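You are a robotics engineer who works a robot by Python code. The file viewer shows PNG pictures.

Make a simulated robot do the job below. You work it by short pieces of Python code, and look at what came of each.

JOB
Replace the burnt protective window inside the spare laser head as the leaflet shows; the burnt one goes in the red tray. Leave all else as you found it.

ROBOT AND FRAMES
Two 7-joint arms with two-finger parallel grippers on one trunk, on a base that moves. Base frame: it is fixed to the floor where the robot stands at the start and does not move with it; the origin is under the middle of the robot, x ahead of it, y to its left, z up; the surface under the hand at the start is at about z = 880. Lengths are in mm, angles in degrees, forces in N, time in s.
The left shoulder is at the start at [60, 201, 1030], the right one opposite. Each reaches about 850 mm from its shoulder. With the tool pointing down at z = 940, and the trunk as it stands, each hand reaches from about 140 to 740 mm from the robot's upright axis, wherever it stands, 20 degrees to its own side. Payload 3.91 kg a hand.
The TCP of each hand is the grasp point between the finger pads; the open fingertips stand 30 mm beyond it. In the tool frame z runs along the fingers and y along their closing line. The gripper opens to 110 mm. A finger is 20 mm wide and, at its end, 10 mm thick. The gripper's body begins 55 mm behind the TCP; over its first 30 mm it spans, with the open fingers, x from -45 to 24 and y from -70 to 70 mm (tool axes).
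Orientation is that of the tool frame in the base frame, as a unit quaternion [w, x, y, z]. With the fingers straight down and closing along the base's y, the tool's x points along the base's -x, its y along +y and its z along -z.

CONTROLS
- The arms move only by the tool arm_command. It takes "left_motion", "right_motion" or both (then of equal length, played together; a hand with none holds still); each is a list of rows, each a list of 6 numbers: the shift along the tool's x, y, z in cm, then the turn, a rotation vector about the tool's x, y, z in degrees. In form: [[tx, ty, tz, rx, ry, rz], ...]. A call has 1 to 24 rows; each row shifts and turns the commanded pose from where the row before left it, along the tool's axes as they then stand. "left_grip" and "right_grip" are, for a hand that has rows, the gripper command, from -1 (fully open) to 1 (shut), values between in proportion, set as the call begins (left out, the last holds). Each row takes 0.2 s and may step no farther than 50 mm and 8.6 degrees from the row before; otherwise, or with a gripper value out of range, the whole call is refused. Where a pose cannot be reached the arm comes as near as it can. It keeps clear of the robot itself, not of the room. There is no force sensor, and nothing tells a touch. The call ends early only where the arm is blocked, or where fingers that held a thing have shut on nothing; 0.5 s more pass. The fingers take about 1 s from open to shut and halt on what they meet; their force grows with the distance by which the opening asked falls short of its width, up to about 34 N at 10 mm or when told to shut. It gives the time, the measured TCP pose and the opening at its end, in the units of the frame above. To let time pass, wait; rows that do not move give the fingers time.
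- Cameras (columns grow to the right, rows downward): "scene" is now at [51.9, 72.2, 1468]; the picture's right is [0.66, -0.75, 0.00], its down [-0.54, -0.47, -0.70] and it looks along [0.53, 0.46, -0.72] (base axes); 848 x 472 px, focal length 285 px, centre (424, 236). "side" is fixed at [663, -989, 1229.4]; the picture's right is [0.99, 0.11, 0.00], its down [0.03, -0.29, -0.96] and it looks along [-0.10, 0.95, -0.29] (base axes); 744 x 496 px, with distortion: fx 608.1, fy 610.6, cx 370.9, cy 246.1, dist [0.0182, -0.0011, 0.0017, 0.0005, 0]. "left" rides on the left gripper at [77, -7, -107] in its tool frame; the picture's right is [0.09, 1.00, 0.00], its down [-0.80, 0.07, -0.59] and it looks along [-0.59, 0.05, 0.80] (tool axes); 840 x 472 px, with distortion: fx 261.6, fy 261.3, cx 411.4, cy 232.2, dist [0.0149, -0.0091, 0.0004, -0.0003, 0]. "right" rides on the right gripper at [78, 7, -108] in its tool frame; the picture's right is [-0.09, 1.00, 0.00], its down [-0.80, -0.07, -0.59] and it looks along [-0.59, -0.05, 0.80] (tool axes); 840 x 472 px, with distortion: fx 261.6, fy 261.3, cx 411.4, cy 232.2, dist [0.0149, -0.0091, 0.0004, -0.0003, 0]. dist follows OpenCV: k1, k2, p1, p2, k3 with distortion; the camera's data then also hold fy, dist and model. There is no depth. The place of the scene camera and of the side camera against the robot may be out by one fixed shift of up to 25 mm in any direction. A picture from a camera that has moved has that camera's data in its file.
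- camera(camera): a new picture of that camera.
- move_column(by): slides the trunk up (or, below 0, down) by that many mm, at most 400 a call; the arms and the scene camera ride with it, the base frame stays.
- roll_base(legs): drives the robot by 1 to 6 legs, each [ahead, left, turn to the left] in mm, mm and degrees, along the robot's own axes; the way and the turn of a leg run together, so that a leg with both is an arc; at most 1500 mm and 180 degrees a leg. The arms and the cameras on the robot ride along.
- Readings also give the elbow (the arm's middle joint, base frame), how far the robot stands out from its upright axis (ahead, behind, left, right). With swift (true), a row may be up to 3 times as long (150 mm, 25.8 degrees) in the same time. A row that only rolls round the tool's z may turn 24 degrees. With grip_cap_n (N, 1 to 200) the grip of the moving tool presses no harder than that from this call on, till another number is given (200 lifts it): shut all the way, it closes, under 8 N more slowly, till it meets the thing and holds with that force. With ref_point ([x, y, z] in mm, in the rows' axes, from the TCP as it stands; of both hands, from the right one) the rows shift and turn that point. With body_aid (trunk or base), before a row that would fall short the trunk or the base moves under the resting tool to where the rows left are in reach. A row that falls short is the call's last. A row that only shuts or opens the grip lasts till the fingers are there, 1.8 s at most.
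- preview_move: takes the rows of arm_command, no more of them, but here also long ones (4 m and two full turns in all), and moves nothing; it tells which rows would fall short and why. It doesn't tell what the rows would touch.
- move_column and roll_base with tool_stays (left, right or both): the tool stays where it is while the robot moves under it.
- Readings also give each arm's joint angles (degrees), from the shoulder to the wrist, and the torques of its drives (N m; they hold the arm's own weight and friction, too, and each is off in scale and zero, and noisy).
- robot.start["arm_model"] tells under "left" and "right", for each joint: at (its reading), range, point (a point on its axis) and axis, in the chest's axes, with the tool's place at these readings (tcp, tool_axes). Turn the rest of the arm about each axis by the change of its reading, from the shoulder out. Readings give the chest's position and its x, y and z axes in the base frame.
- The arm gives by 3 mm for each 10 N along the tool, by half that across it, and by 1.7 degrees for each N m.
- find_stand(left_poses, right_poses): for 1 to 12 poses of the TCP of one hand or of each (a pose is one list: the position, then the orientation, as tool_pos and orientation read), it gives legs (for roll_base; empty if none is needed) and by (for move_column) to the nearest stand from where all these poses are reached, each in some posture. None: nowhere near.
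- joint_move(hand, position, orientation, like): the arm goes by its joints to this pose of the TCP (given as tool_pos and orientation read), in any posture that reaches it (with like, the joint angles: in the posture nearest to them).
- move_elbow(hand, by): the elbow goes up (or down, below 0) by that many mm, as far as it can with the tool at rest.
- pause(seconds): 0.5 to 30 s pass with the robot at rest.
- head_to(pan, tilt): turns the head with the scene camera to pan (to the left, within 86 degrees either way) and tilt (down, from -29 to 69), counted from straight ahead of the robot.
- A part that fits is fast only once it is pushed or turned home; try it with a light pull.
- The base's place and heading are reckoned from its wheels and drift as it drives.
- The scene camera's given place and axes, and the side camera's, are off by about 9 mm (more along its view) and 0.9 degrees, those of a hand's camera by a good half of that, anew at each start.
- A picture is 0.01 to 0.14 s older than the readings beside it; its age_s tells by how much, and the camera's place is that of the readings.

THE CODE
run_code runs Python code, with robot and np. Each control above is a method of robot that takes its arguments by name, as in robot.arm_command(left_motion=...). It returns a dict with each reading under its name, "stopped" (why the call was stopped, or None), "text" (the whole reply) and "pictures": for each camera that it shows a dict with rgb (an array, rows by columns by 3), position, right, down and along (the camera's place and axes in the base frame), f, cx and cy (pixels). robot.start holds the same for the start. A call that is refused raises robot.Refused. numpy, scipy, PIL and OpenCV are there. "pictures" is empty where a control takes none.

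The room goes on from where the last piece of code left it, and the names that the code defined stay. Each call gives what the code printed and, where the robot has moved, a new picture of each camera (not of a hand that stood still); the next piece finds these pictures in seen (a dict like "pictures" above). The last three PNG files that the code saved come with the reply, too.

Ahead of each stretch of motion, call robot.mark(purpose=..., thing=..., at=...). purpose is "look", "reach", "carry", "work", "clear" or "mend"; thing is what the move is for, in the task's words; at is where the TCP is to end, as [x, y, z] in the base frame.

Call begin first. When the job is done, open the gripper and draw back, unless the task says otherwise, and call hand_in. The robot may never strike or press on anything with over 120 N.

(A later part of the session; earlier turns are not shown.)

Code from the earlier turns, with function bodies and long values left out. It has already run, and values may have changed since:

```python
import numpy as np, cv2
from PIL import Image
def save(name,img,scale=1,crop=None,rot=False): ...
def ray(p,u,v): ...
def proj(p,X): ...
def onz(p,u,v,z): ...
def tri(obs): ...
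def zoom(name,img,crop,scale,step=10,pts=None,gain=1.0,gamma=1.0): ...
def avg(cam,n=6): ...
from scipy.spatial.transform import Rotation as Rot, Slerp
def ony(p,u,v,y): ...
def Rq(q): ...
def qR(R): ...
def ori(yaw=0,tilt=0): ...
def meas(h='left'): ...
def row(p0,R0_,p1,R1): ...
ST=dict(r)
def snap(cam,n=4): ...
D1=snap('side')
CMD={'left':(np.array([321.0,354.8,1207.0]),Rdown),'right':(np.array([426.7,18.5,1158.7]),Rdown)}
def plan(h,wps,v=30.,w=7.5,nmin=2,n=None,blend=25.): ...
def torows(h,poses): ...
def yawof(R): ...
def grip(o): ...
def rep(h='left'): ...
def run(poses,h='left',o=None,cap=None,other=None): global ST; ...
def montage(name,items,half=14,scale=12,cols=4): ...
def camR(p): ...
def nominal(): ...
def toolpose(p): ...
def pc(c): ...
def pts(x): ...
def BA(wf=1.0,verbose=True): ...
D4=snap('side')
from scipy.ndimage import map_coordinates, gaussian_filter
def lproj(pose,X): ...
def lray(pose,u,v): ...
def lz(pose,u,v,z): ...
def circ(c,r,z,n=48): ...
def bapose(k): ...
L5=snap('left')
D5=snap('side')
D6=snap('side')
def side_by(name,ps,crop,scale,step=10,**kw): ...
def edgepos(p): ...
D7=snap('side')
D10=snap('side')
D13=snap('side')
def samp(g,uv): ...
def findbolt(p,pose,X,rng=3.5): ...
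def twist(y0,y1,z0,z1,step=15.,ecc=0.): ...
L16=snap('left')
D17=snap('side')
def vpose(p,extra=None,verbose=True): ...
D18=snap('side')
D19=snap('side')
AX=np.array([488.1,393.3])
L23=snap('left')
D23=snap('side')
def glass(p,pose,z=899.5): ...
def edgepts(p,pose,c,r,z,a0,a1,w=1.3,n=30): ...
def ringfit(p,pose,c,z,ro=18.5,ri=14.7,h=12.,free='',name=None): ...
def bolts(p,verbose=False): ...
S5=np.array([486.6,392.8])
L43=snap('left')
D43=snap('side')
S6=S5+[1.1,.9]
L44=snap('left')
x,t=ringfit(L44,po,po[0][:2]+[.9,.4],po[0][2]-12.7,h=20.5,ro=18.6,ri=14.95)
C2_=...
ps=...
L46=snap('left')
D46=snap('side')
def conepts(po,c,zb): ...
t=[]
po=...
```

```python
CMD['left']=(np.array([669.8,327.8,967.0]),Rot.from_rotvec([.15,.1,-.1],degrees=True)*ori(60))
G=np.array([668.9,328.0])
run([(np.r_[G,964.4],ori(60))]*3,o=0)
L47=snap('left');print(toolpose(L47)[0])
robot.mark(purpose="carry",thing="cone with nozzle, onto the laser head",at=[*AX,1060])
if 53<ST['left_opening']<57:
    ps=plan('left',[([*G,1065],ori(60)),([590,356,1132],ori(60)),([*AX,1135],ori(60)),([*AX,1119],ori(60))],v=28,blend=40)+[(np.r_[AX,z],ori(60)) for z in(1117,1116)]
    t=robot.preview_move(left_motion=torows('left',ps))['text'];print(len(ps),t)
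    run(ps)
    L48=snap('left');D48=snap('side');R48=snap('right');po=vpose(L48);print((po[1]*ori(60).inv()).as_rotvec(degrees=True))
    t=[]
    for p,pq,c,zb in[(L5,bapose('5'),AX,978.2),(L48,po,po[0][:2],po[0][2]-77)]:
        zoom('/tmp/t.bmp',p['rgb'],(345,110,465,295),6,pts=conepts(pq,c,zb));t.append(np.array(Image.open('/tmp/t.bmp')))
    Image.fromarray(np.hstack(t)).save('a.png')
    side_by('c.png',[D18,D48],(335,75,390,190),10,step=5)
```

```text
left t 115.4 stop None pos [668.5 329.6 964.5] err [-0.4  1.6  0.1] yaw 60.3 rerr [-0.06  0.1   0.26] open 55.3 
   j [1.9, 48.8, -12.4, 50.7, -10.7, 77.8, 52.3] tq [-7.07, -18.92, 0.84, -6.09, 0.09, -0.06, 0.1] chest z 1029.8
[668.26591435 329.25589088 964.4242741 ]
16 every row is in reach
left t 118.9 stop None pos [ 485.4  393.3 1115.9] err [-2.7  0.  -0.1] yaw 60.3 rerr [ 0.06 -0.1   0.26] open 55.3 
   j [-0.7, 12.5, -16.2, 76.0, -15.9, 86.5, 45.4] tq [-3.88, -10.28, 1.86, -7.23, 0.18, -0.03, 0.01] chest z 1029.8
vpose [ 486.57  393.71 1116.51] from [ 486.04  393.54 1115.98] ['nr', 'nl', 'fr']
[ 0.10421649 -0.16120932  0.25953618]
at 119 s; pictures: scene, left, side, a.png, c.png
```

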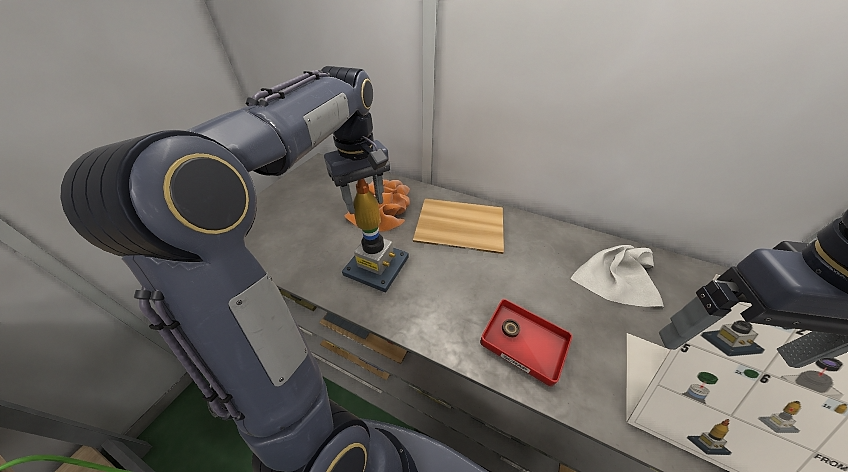

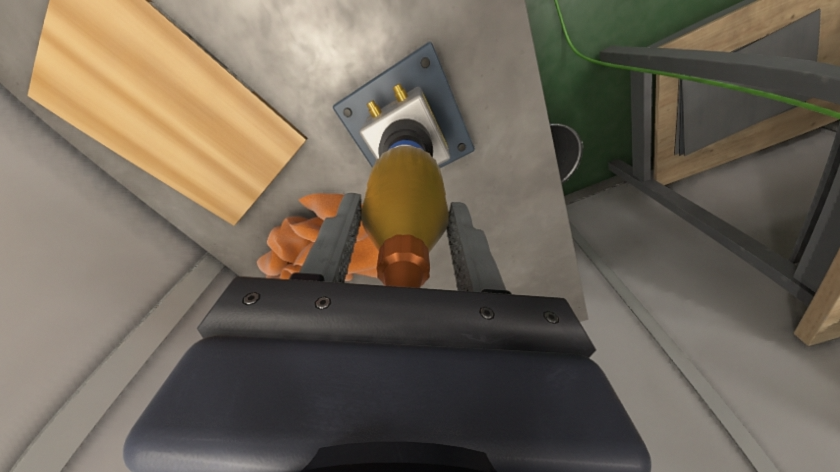

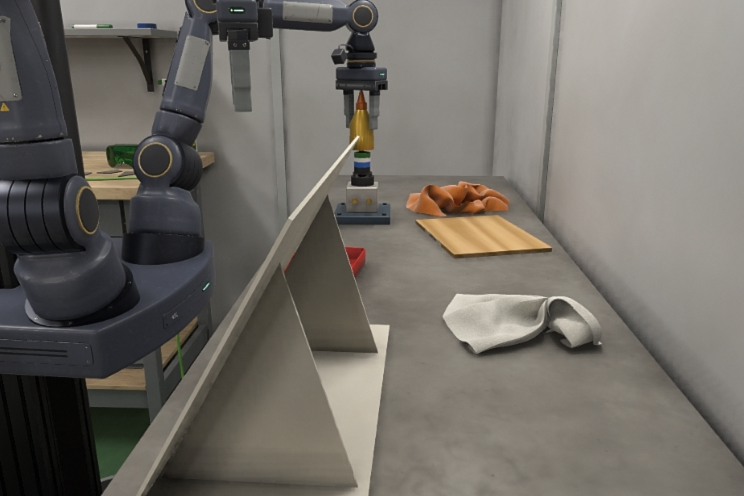

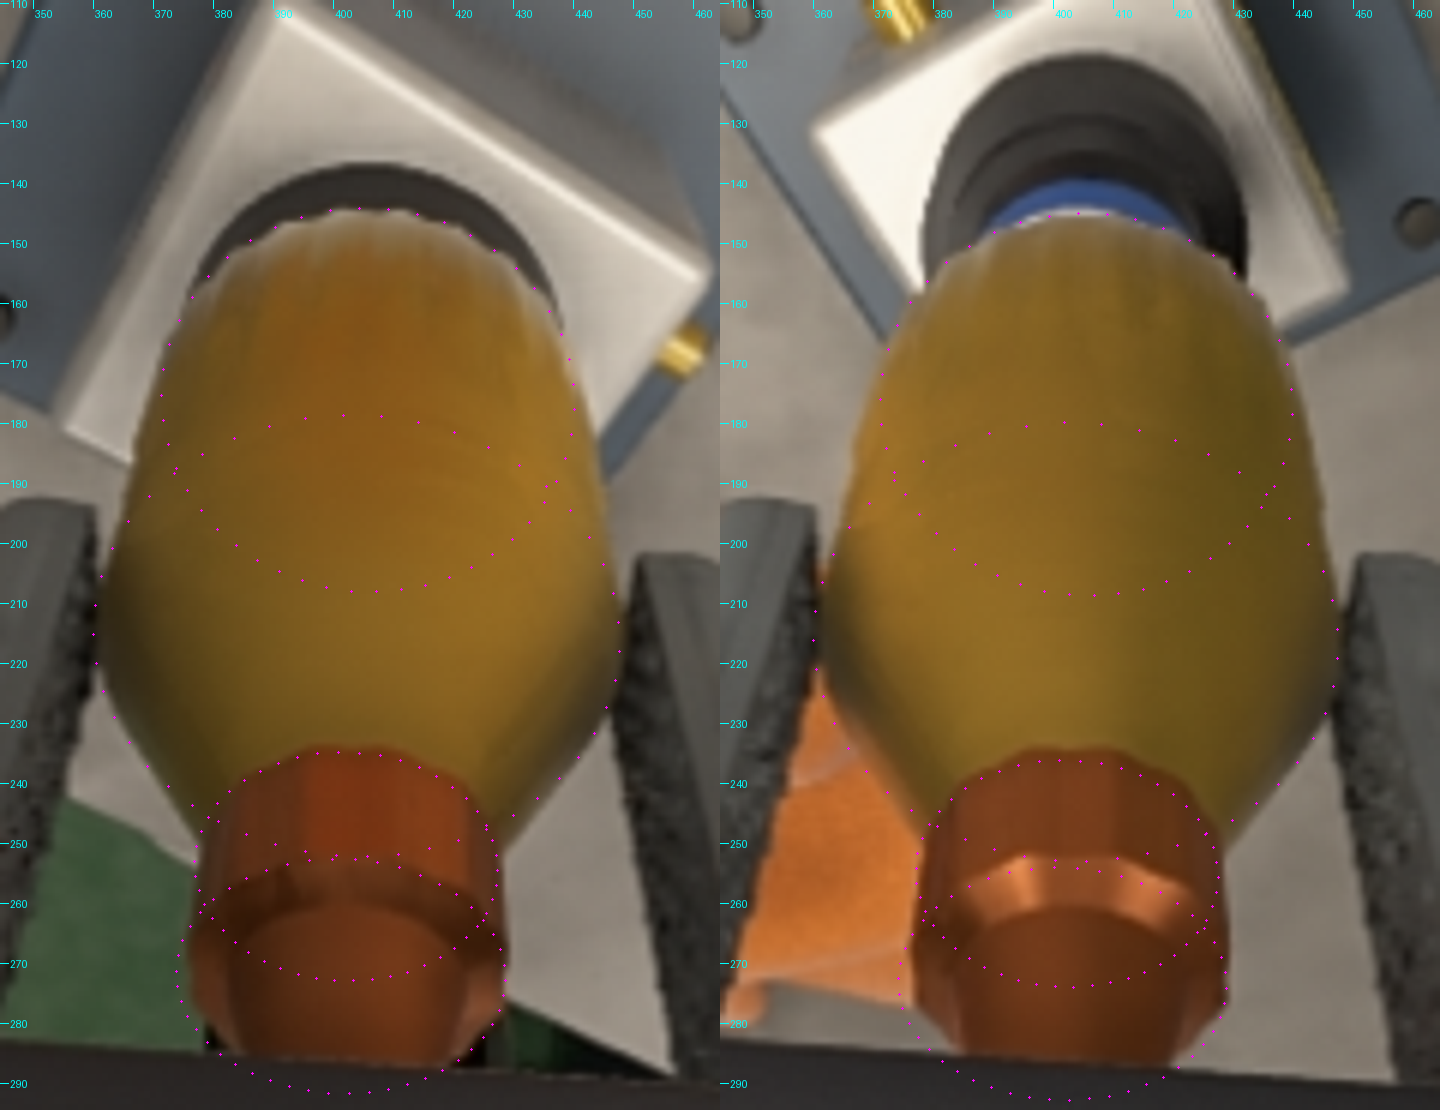

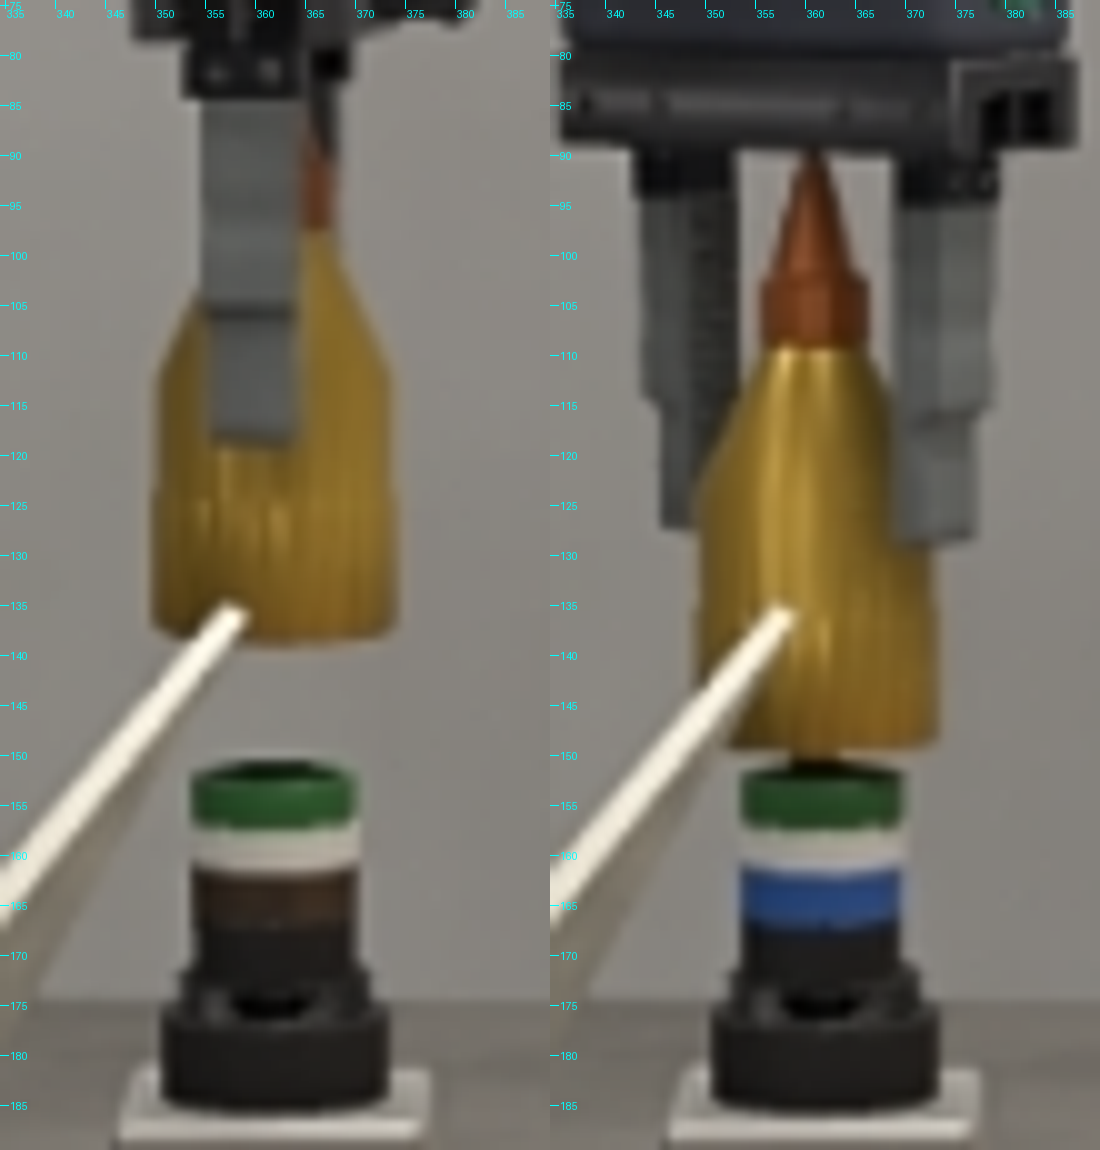

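```python
CMD['left']=(np.array([486.7,393.5,1116.3]),Rot.from_rotvec([.05,-.1,.15],degrees=True)*ori(60))
S7=np.array([487.9,393.0])
run([(np.r_[S7,z],ori(60)) for z in(1114.5,1111,1106,1100,1093,1086,1079,1073,1069,1066.5)])
L49=snap('left');D49=snap('side');R49=snap('right');po=vpose(L49);print((po[1]*ori(60).inv()).as_rotvec(degrees=True))
zoom('a.png',L49['rgb'],(345,110,465,295),6,pts=conepts(po,AX,po[0][2]-77))
side_by('c.png',[D17,D49],(335,100,390,190),10,step=5)
```

```text
left t 121.1 stop None pos [ 488.2  392.9 1067. ] err [ 0.3 -0.1  0.5] yaw 60.3 rerr [ 0.06 -0.1   0.26] open 55.3 
   j [0.9, 13.8, -16.8, 83.2, -15.5, 77.7, 45.6] tq [-4.16, -11.02, 1.95, -6.96, 0.14, 0.0, 0.01] chest z 1029.8
vpose [ 488.31  392.67 1066.62] from [ 488.74  393.08 1066.42] ['nr', 'nl', 'fr']
[ 0.05756114 -0.12928743  0.24601841]
at 121 s; pictures: scene, left, side, a.png, c.png
```

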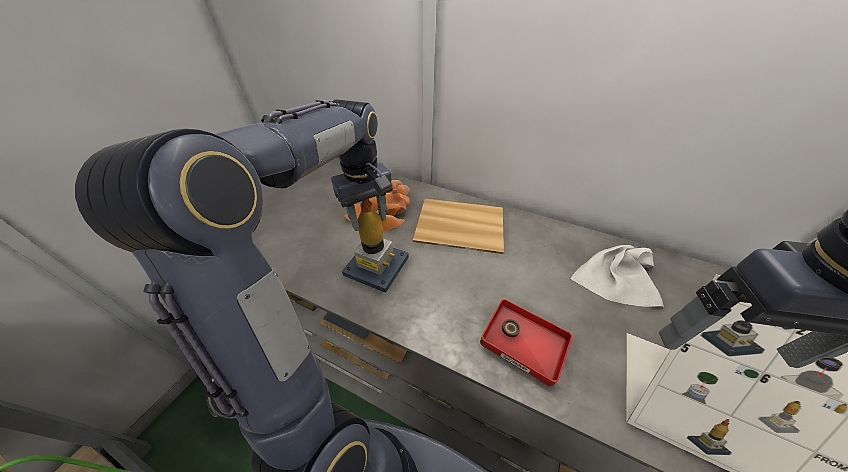

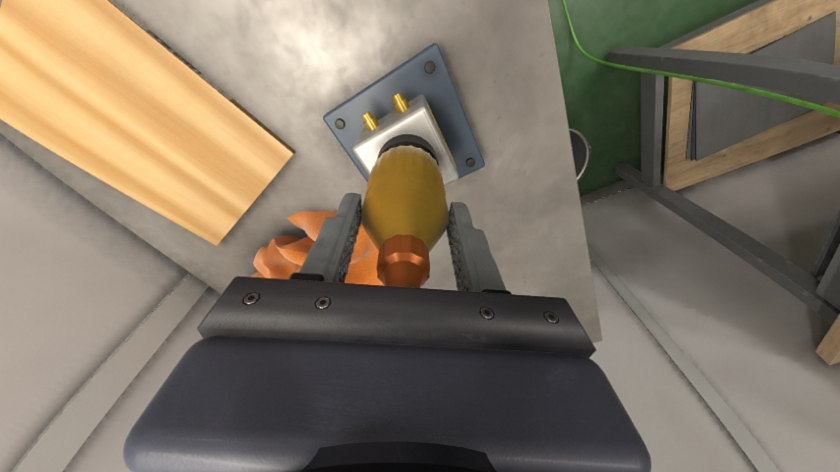

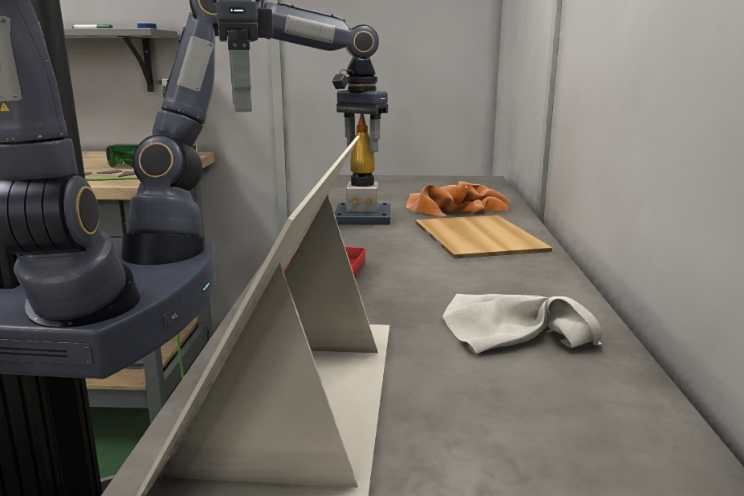

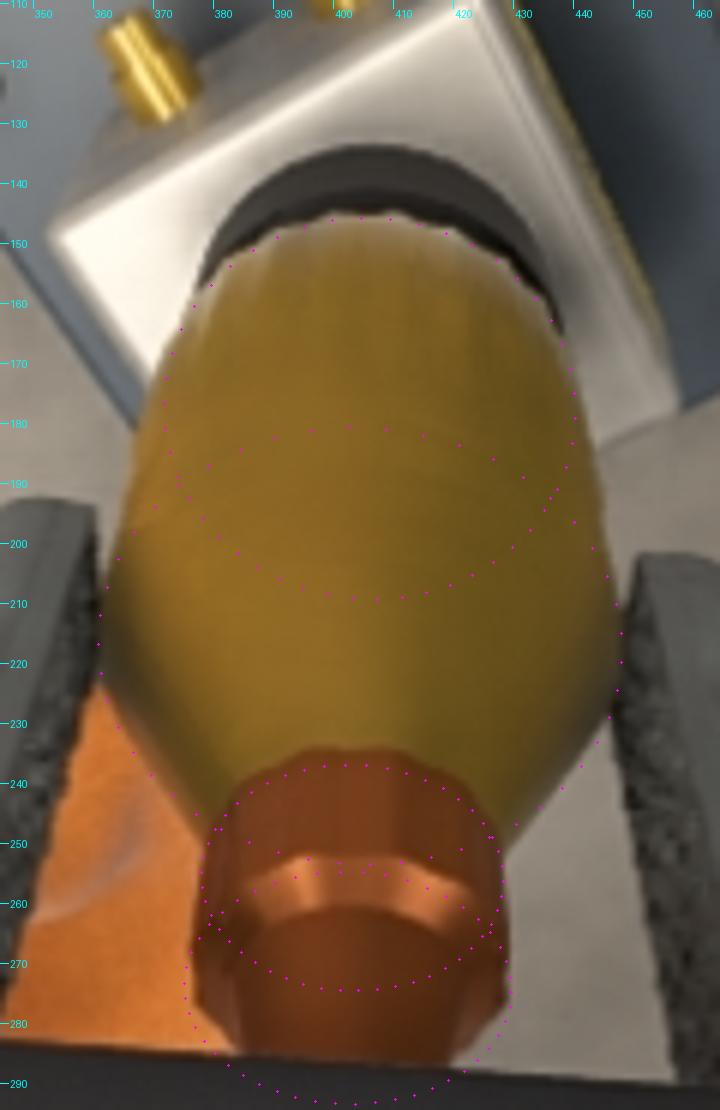

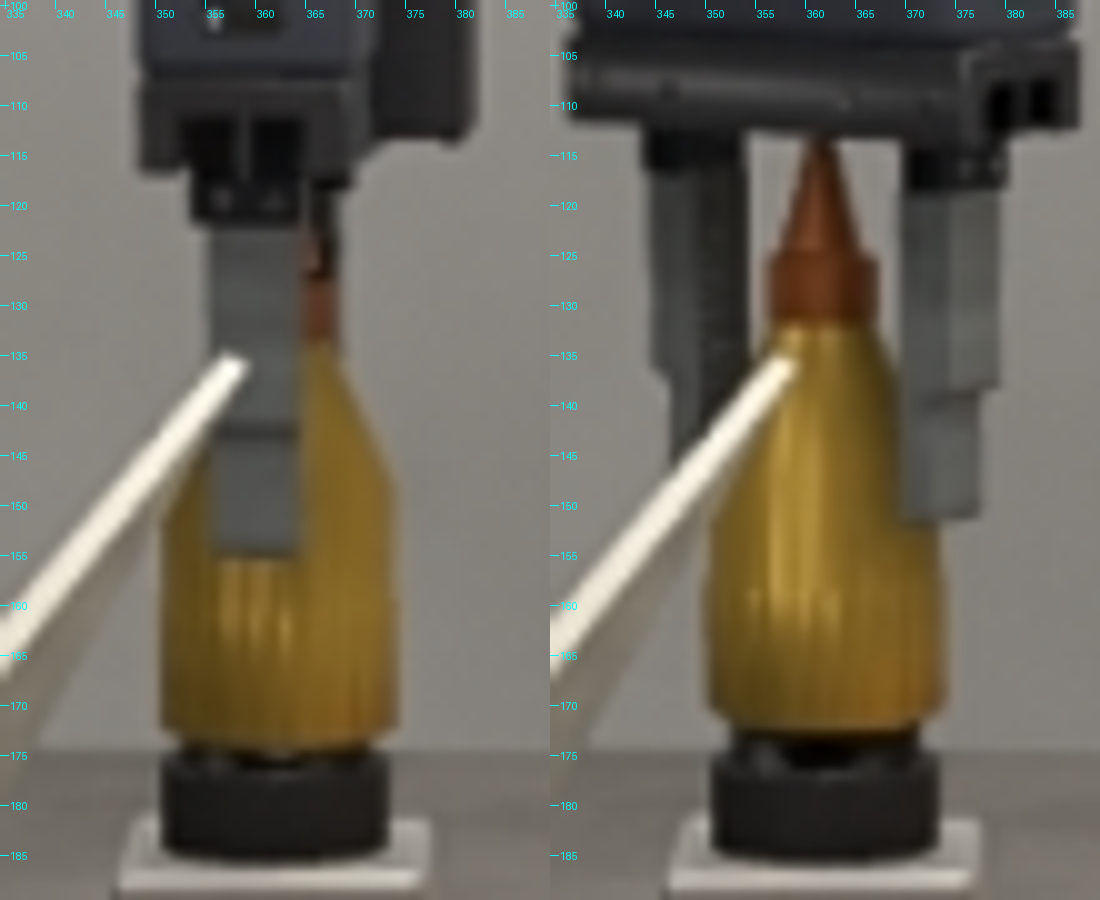

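```python
S8=np.array([488.0,393.3])
run([(np.r_[S8,z],ori(60)) for z in(1064.5,1062.3,1060.2,1058.4)])
L50=snap('left');D50=snap('side');R50=snap('right');po=vpose(L50);print((po[1]*ori(60).inv()).as_rotvec(degrees=True))
def conez(p):
    g=p['rgb'][165:183,357:368,0].mean(1);t=np.arange(2,15,.05);s=map_coordinates(g,[t],order=3)
    hi=g[4:8].mean();lo=g[14:17].mean();i=np.argmax(s<(hi+lo)/2);return 165+t[i]
z0=conez(D5)
print([round((z0-conez(p))*2.27,2) for p in(D1,D4,D6,D7,D10,D13,D17,D49,D50)])
side_by('a.png',[L16,L50],(345,110,465,295),6)
side_by('c.png',[D13,D50],(335,100,390,190),10,step=5)
```

```text
left t 122.1 stop None pos [ 488.   392.3 1060.2] err [ 0.  -1.   1.8] yaw 60.3 rerr [0.1  0.06 0.26] open 55.3 
   j [1.2, 14.1, -16.9, 84.0, -15.5, 76.7, 45.6] tq [-4.32, -8.33, 2.33, -5.93, 0.51, -0.1, 0.06] chest z 1029.9
vpose [ 488.01  392.95 1060.86] from [ 487.98  393.03 1060.8 ] ['nr', 'nl', 'fr']
[ 0.09798972 -0.06061201  0.30129988]
[np.float64(0.11), np.float64(-0.11), np.float64(0.11), np.float64(1.48), np.float64(1.82), np.float64(3.63), np.float64(6.58), np.float64(10.78), np.float64(4.31)]
at 122 s; pictures: scene, left, side, a.png, c.png
```

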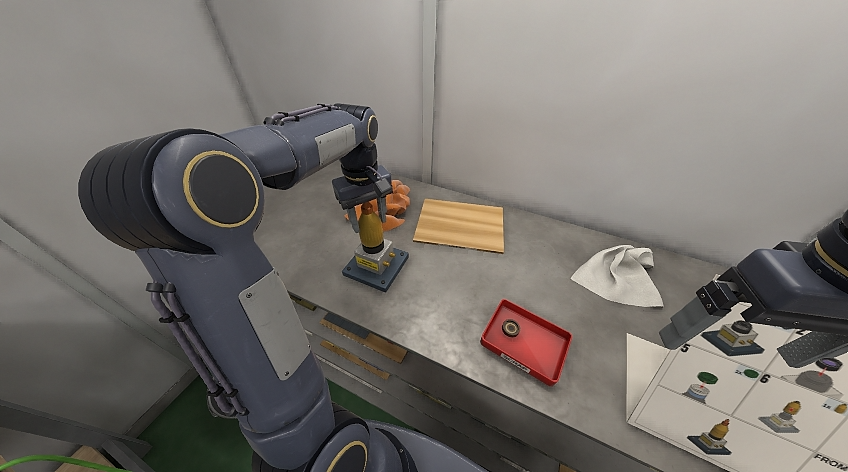

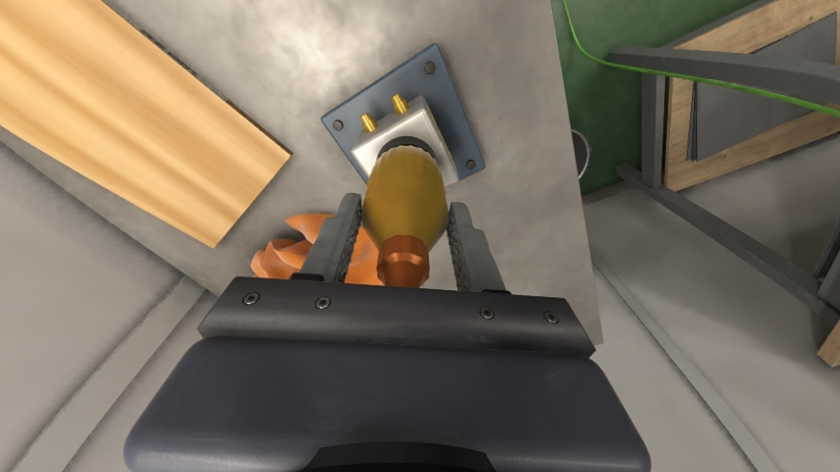

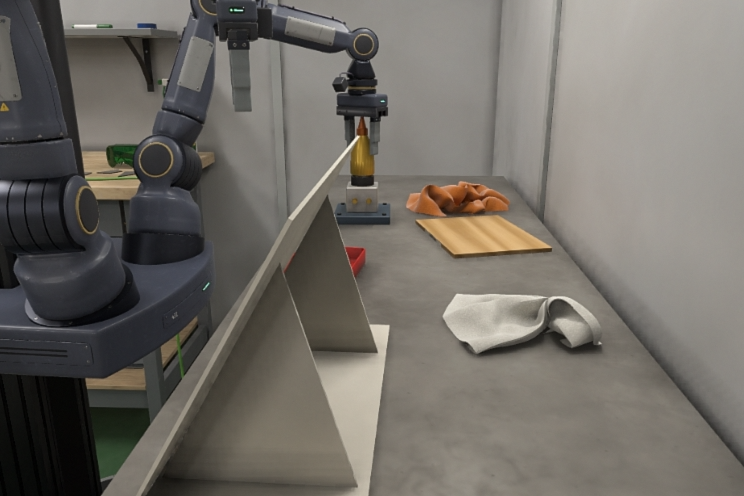

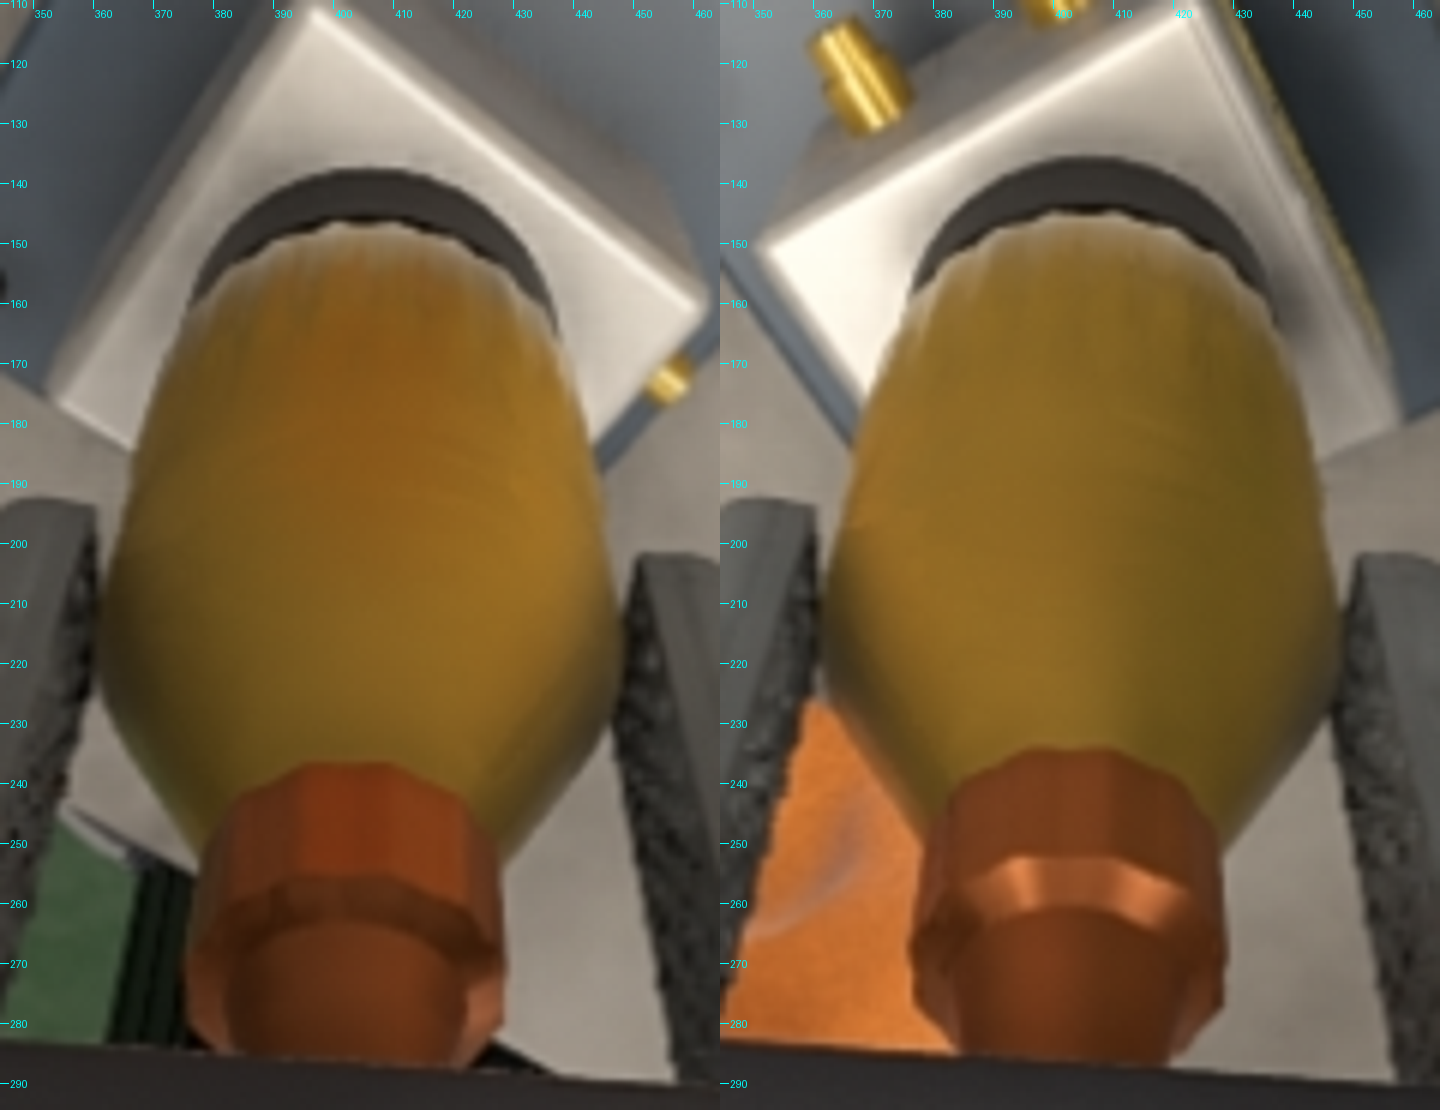

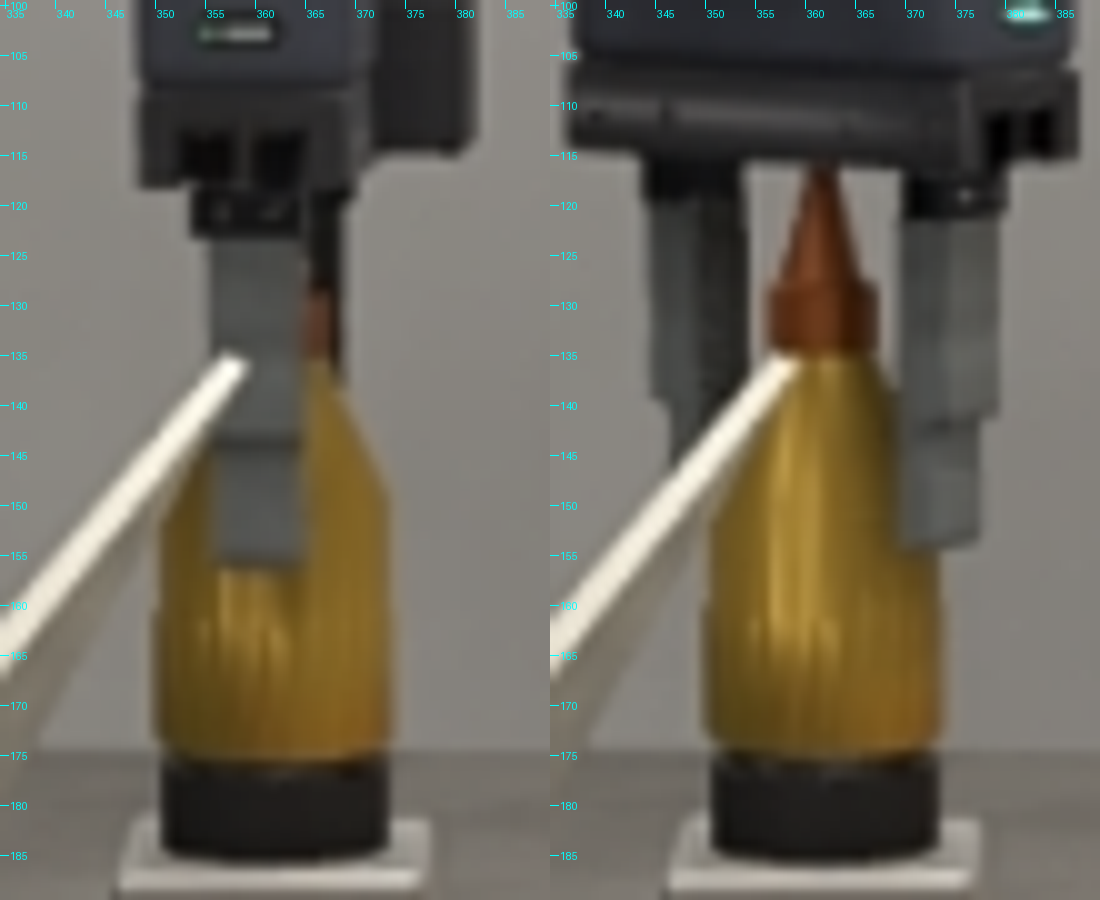

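```python
robot.mark(purpose="work",thing="cone of the laser head (screw tight)",at=[*AX,1056])
run(twist(60,-150,1058.6,1058.2,15))
L51=snap('left');D51=snap('side',8);R51=snap('right');po=vpose(L51)
print(round((z0-conez(D51))*2.27,2))
side_by('a.png',[L50,L51],(345,110,465,295),6)
side_by('b.png',[R50,R51],(690,215,800,300),7,gamma=.7)
```

```text
left t 125.5 stop None pos [ 488.1  394.  1060.2] err [0.  0.7 2. ] yaw -150.3 rerr [ 0.14 -0.08 -0.34] open 55.3 
   j [20.7, 13.8, 7.6, 84.1, -21.9, 78.2, -160.0] tq [-3.42, -10.84, 2.6, -5.54, 0.12, -0.16, -0.01] chest z 1029.8
vpose [ 487.67  393.54 1060.23] from [ 487.98  393.91 1060.2 ] ['nl', 'fr', 'fl']
3.75
at 125 s; pictures: scene, left, side, a.png, b.png
```

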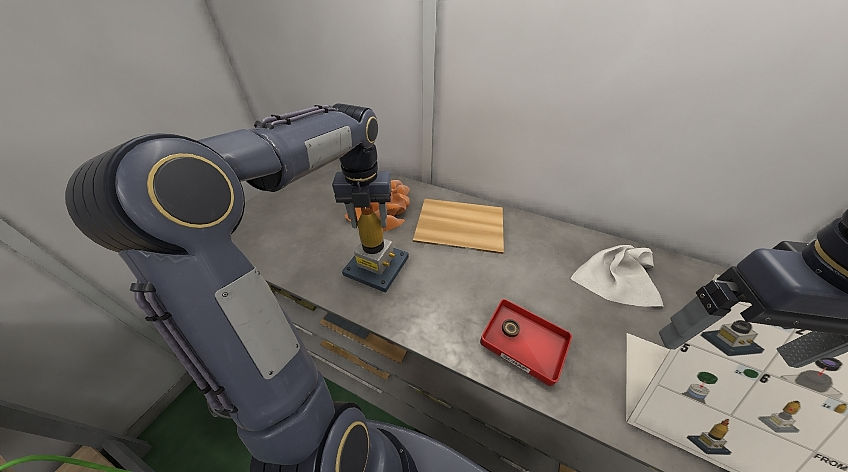

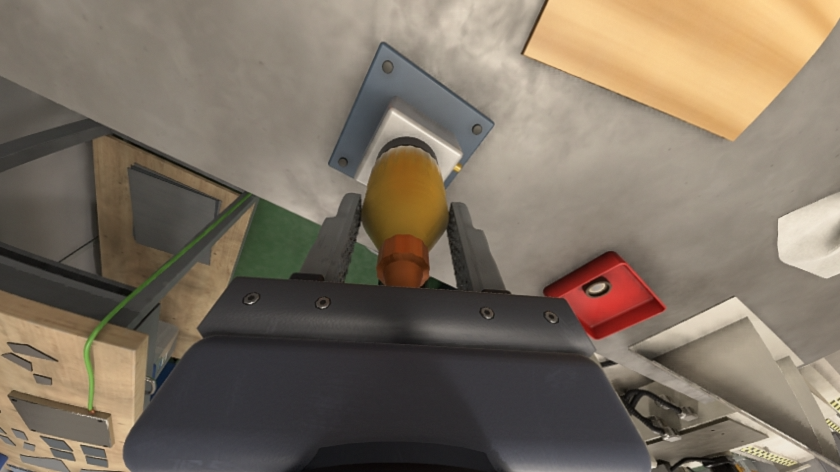

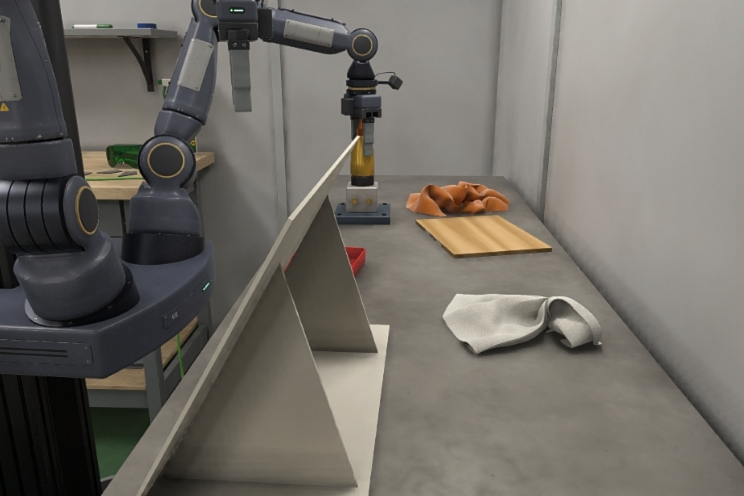

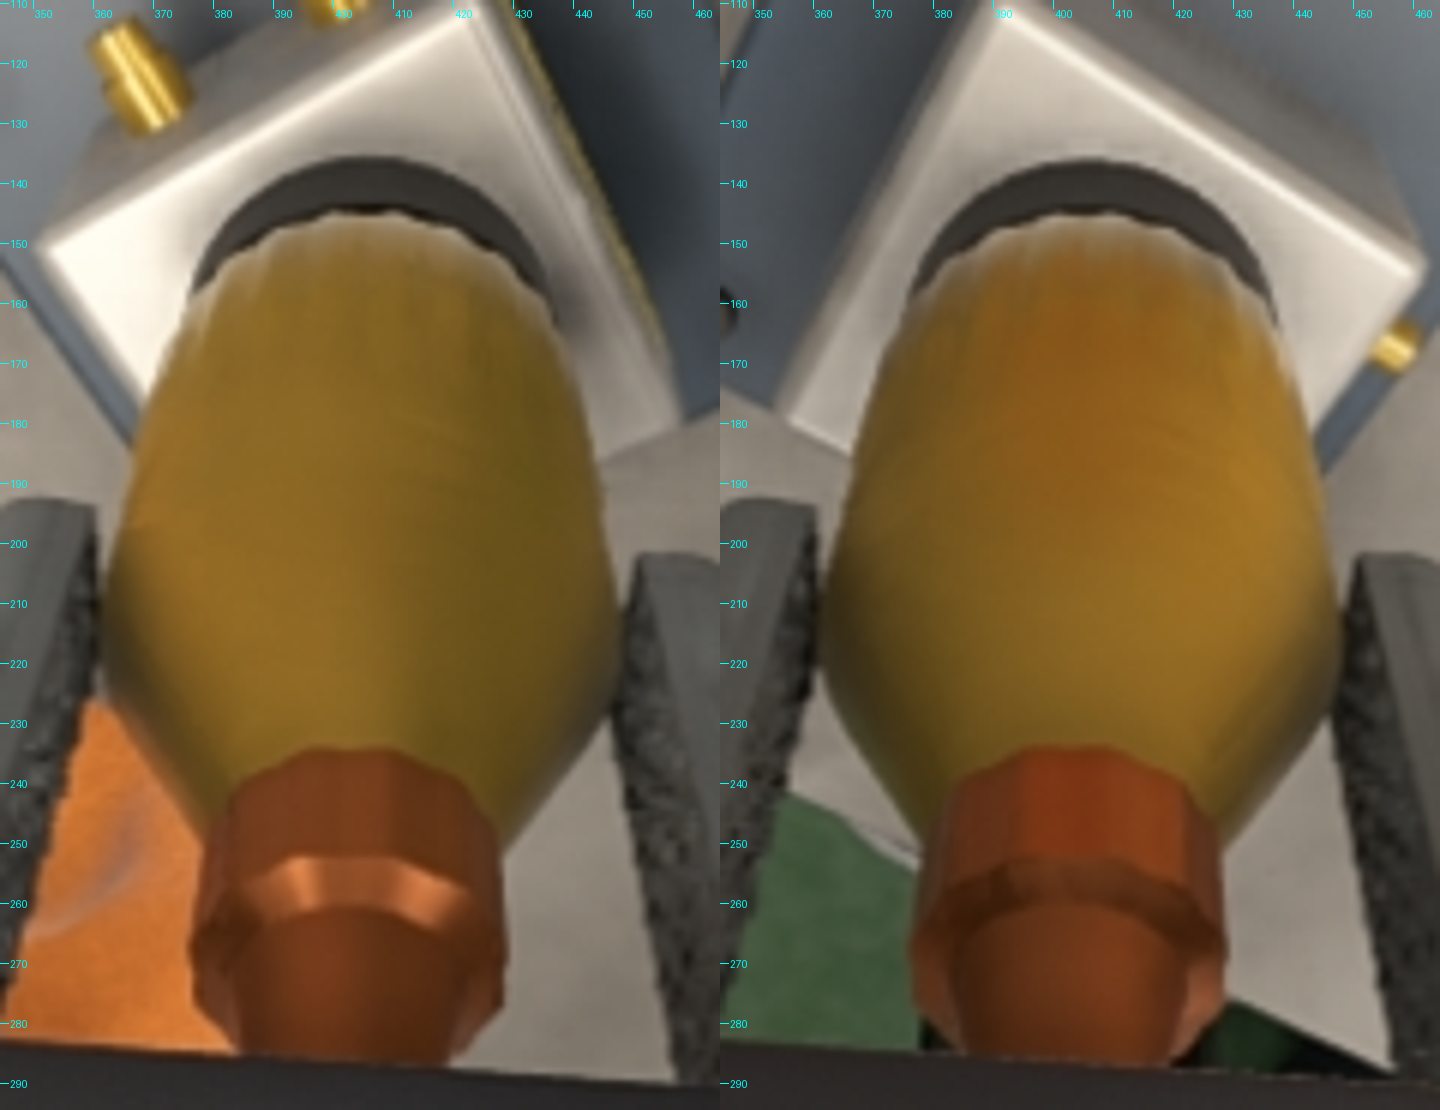

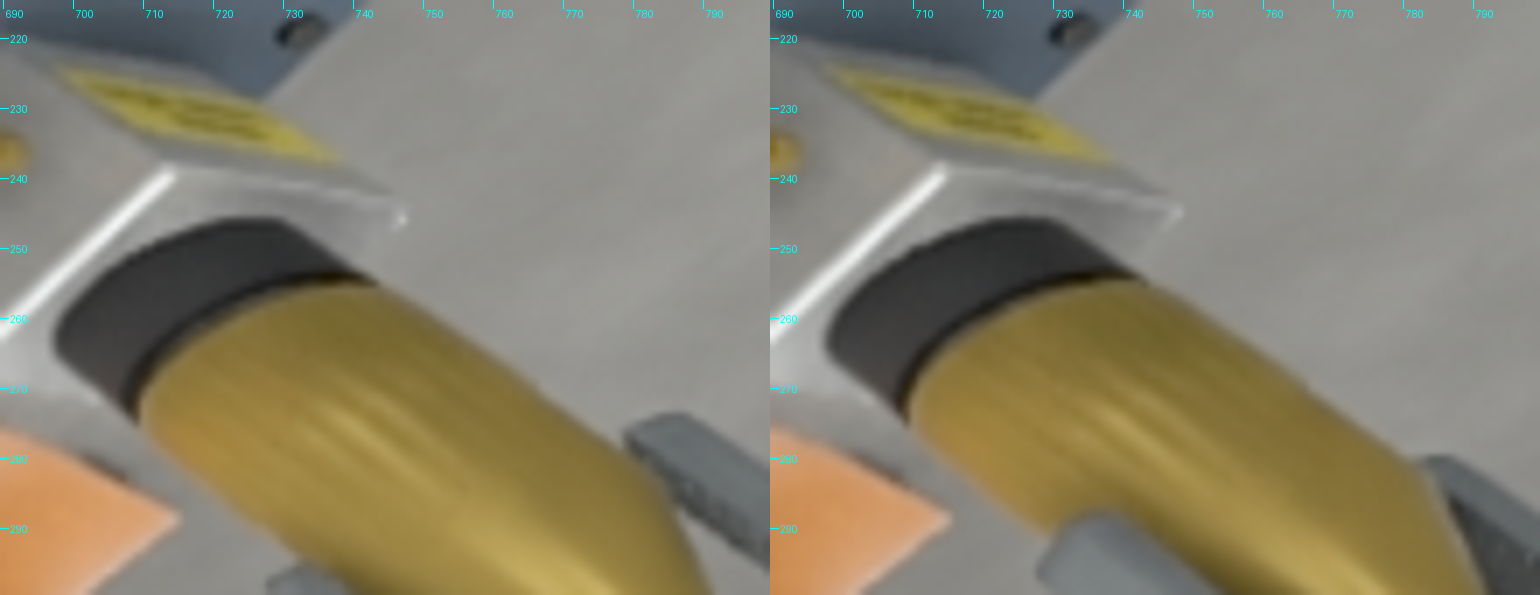

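```python
def regrip(z,y_from=-150,y_to=180):
    run([(np.r_[AX,z+.4],ori(y_from))]*2,o=68)
    run(twist(y_from,y_to,z+.4,z,23))
    p=snap('left');po=vpose(p)
    c,Rr=CMD['left'];CMD['left']=(c+.7*(po[0]-c),Rr)
    run([(np.r_[AX,z],ori(y_to))]*2,o=0)
    p=snap('left');vpose(p);return p
L52=regrip(1059.3)
run(twist(180,-150,1059.3,1057.4,18))
L53=snap('left');D53=snap('side',8);R53=snap('right');po=vpose(L53)
print(round((z0-conez(D53))*2.27,2))
side_by('a.png',[L52,L53],(345,110,465,295),5)
side_by('b.png',[R51,R53],(690,215,800,300),7,gamma=.7)
```

```text
left t 126.3 stop None pos [ 487.9  393.4 1059.3] err [-0.2  0.1 -0.4] yaw -150.0 rerr [-0.11 -0.03  0.02] open 68.1 
   j [20.7, 13.9, 7.6, 83.8, -21.6, 78.3, -159.9] tq [-3.83, -12.56, 2.46, -5.96, 0.15, -0.04, 0.06] chest z 1029.7
left t 130.0 stop None pos [ 487.5  394.3 1059.3] err [-0.6  1.   0. ] yaw -179.8 rerr [-0.46  0.    0.23] open 68.1 
   j [-10.9, 15.9, -33.4, 83.6, -9.8, 75.9, 161.1] tq [-4.17, -8.45, 1.02, -6.52, 0.14, 0.09, 0.03] chest z 1029.7
vpose [ 488.63  394.01 1059.57] from [ 488.13  393.98 1059.31] ['nr', 'nl', 'fr', 'fl']
left t 131.3 stop None pos [ 488.4  393.1 1060. ] err [ 0.3 -0.2  0.7] yaw 179.8 rerr [ 0.11 -0.   -0.23] open 55.5 
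   j [-11.5, 15.6, -33.4, 84.2, -10.7, 75.5, 161.5] tq [-4.56, -8.04, 1.85, -4.85, 0.83, 0.3, 0.05] chest z 1029.8
vpose [ 488.09  393.26 1059.71] from [ 487.42  393.1  1059.56] ['nr', 'nl', 'fr', 'fl']
left t 135.7 stop None pos [ 487.3  394.  1058.9] err [-0.8  0.7  1.5] yaw -150.1 rerr [ 0.11  0.03 -0.09] open 55.2 
   j [20.4, 13.7, 7.2, 84.3, -21.9, 77.9, -159.7] tq [-4.51, -11.87, 3.59, -5.23, 0.55, 0.33, -0.04] chest z 1029.7
vpose [ 487.9   393.37 1058.08] from [ 487.44  393.27 1058.08] ['nl', 'fr', 'fl']
1.7
at 136 s; pictures: scene, side, a.png, b.png
```

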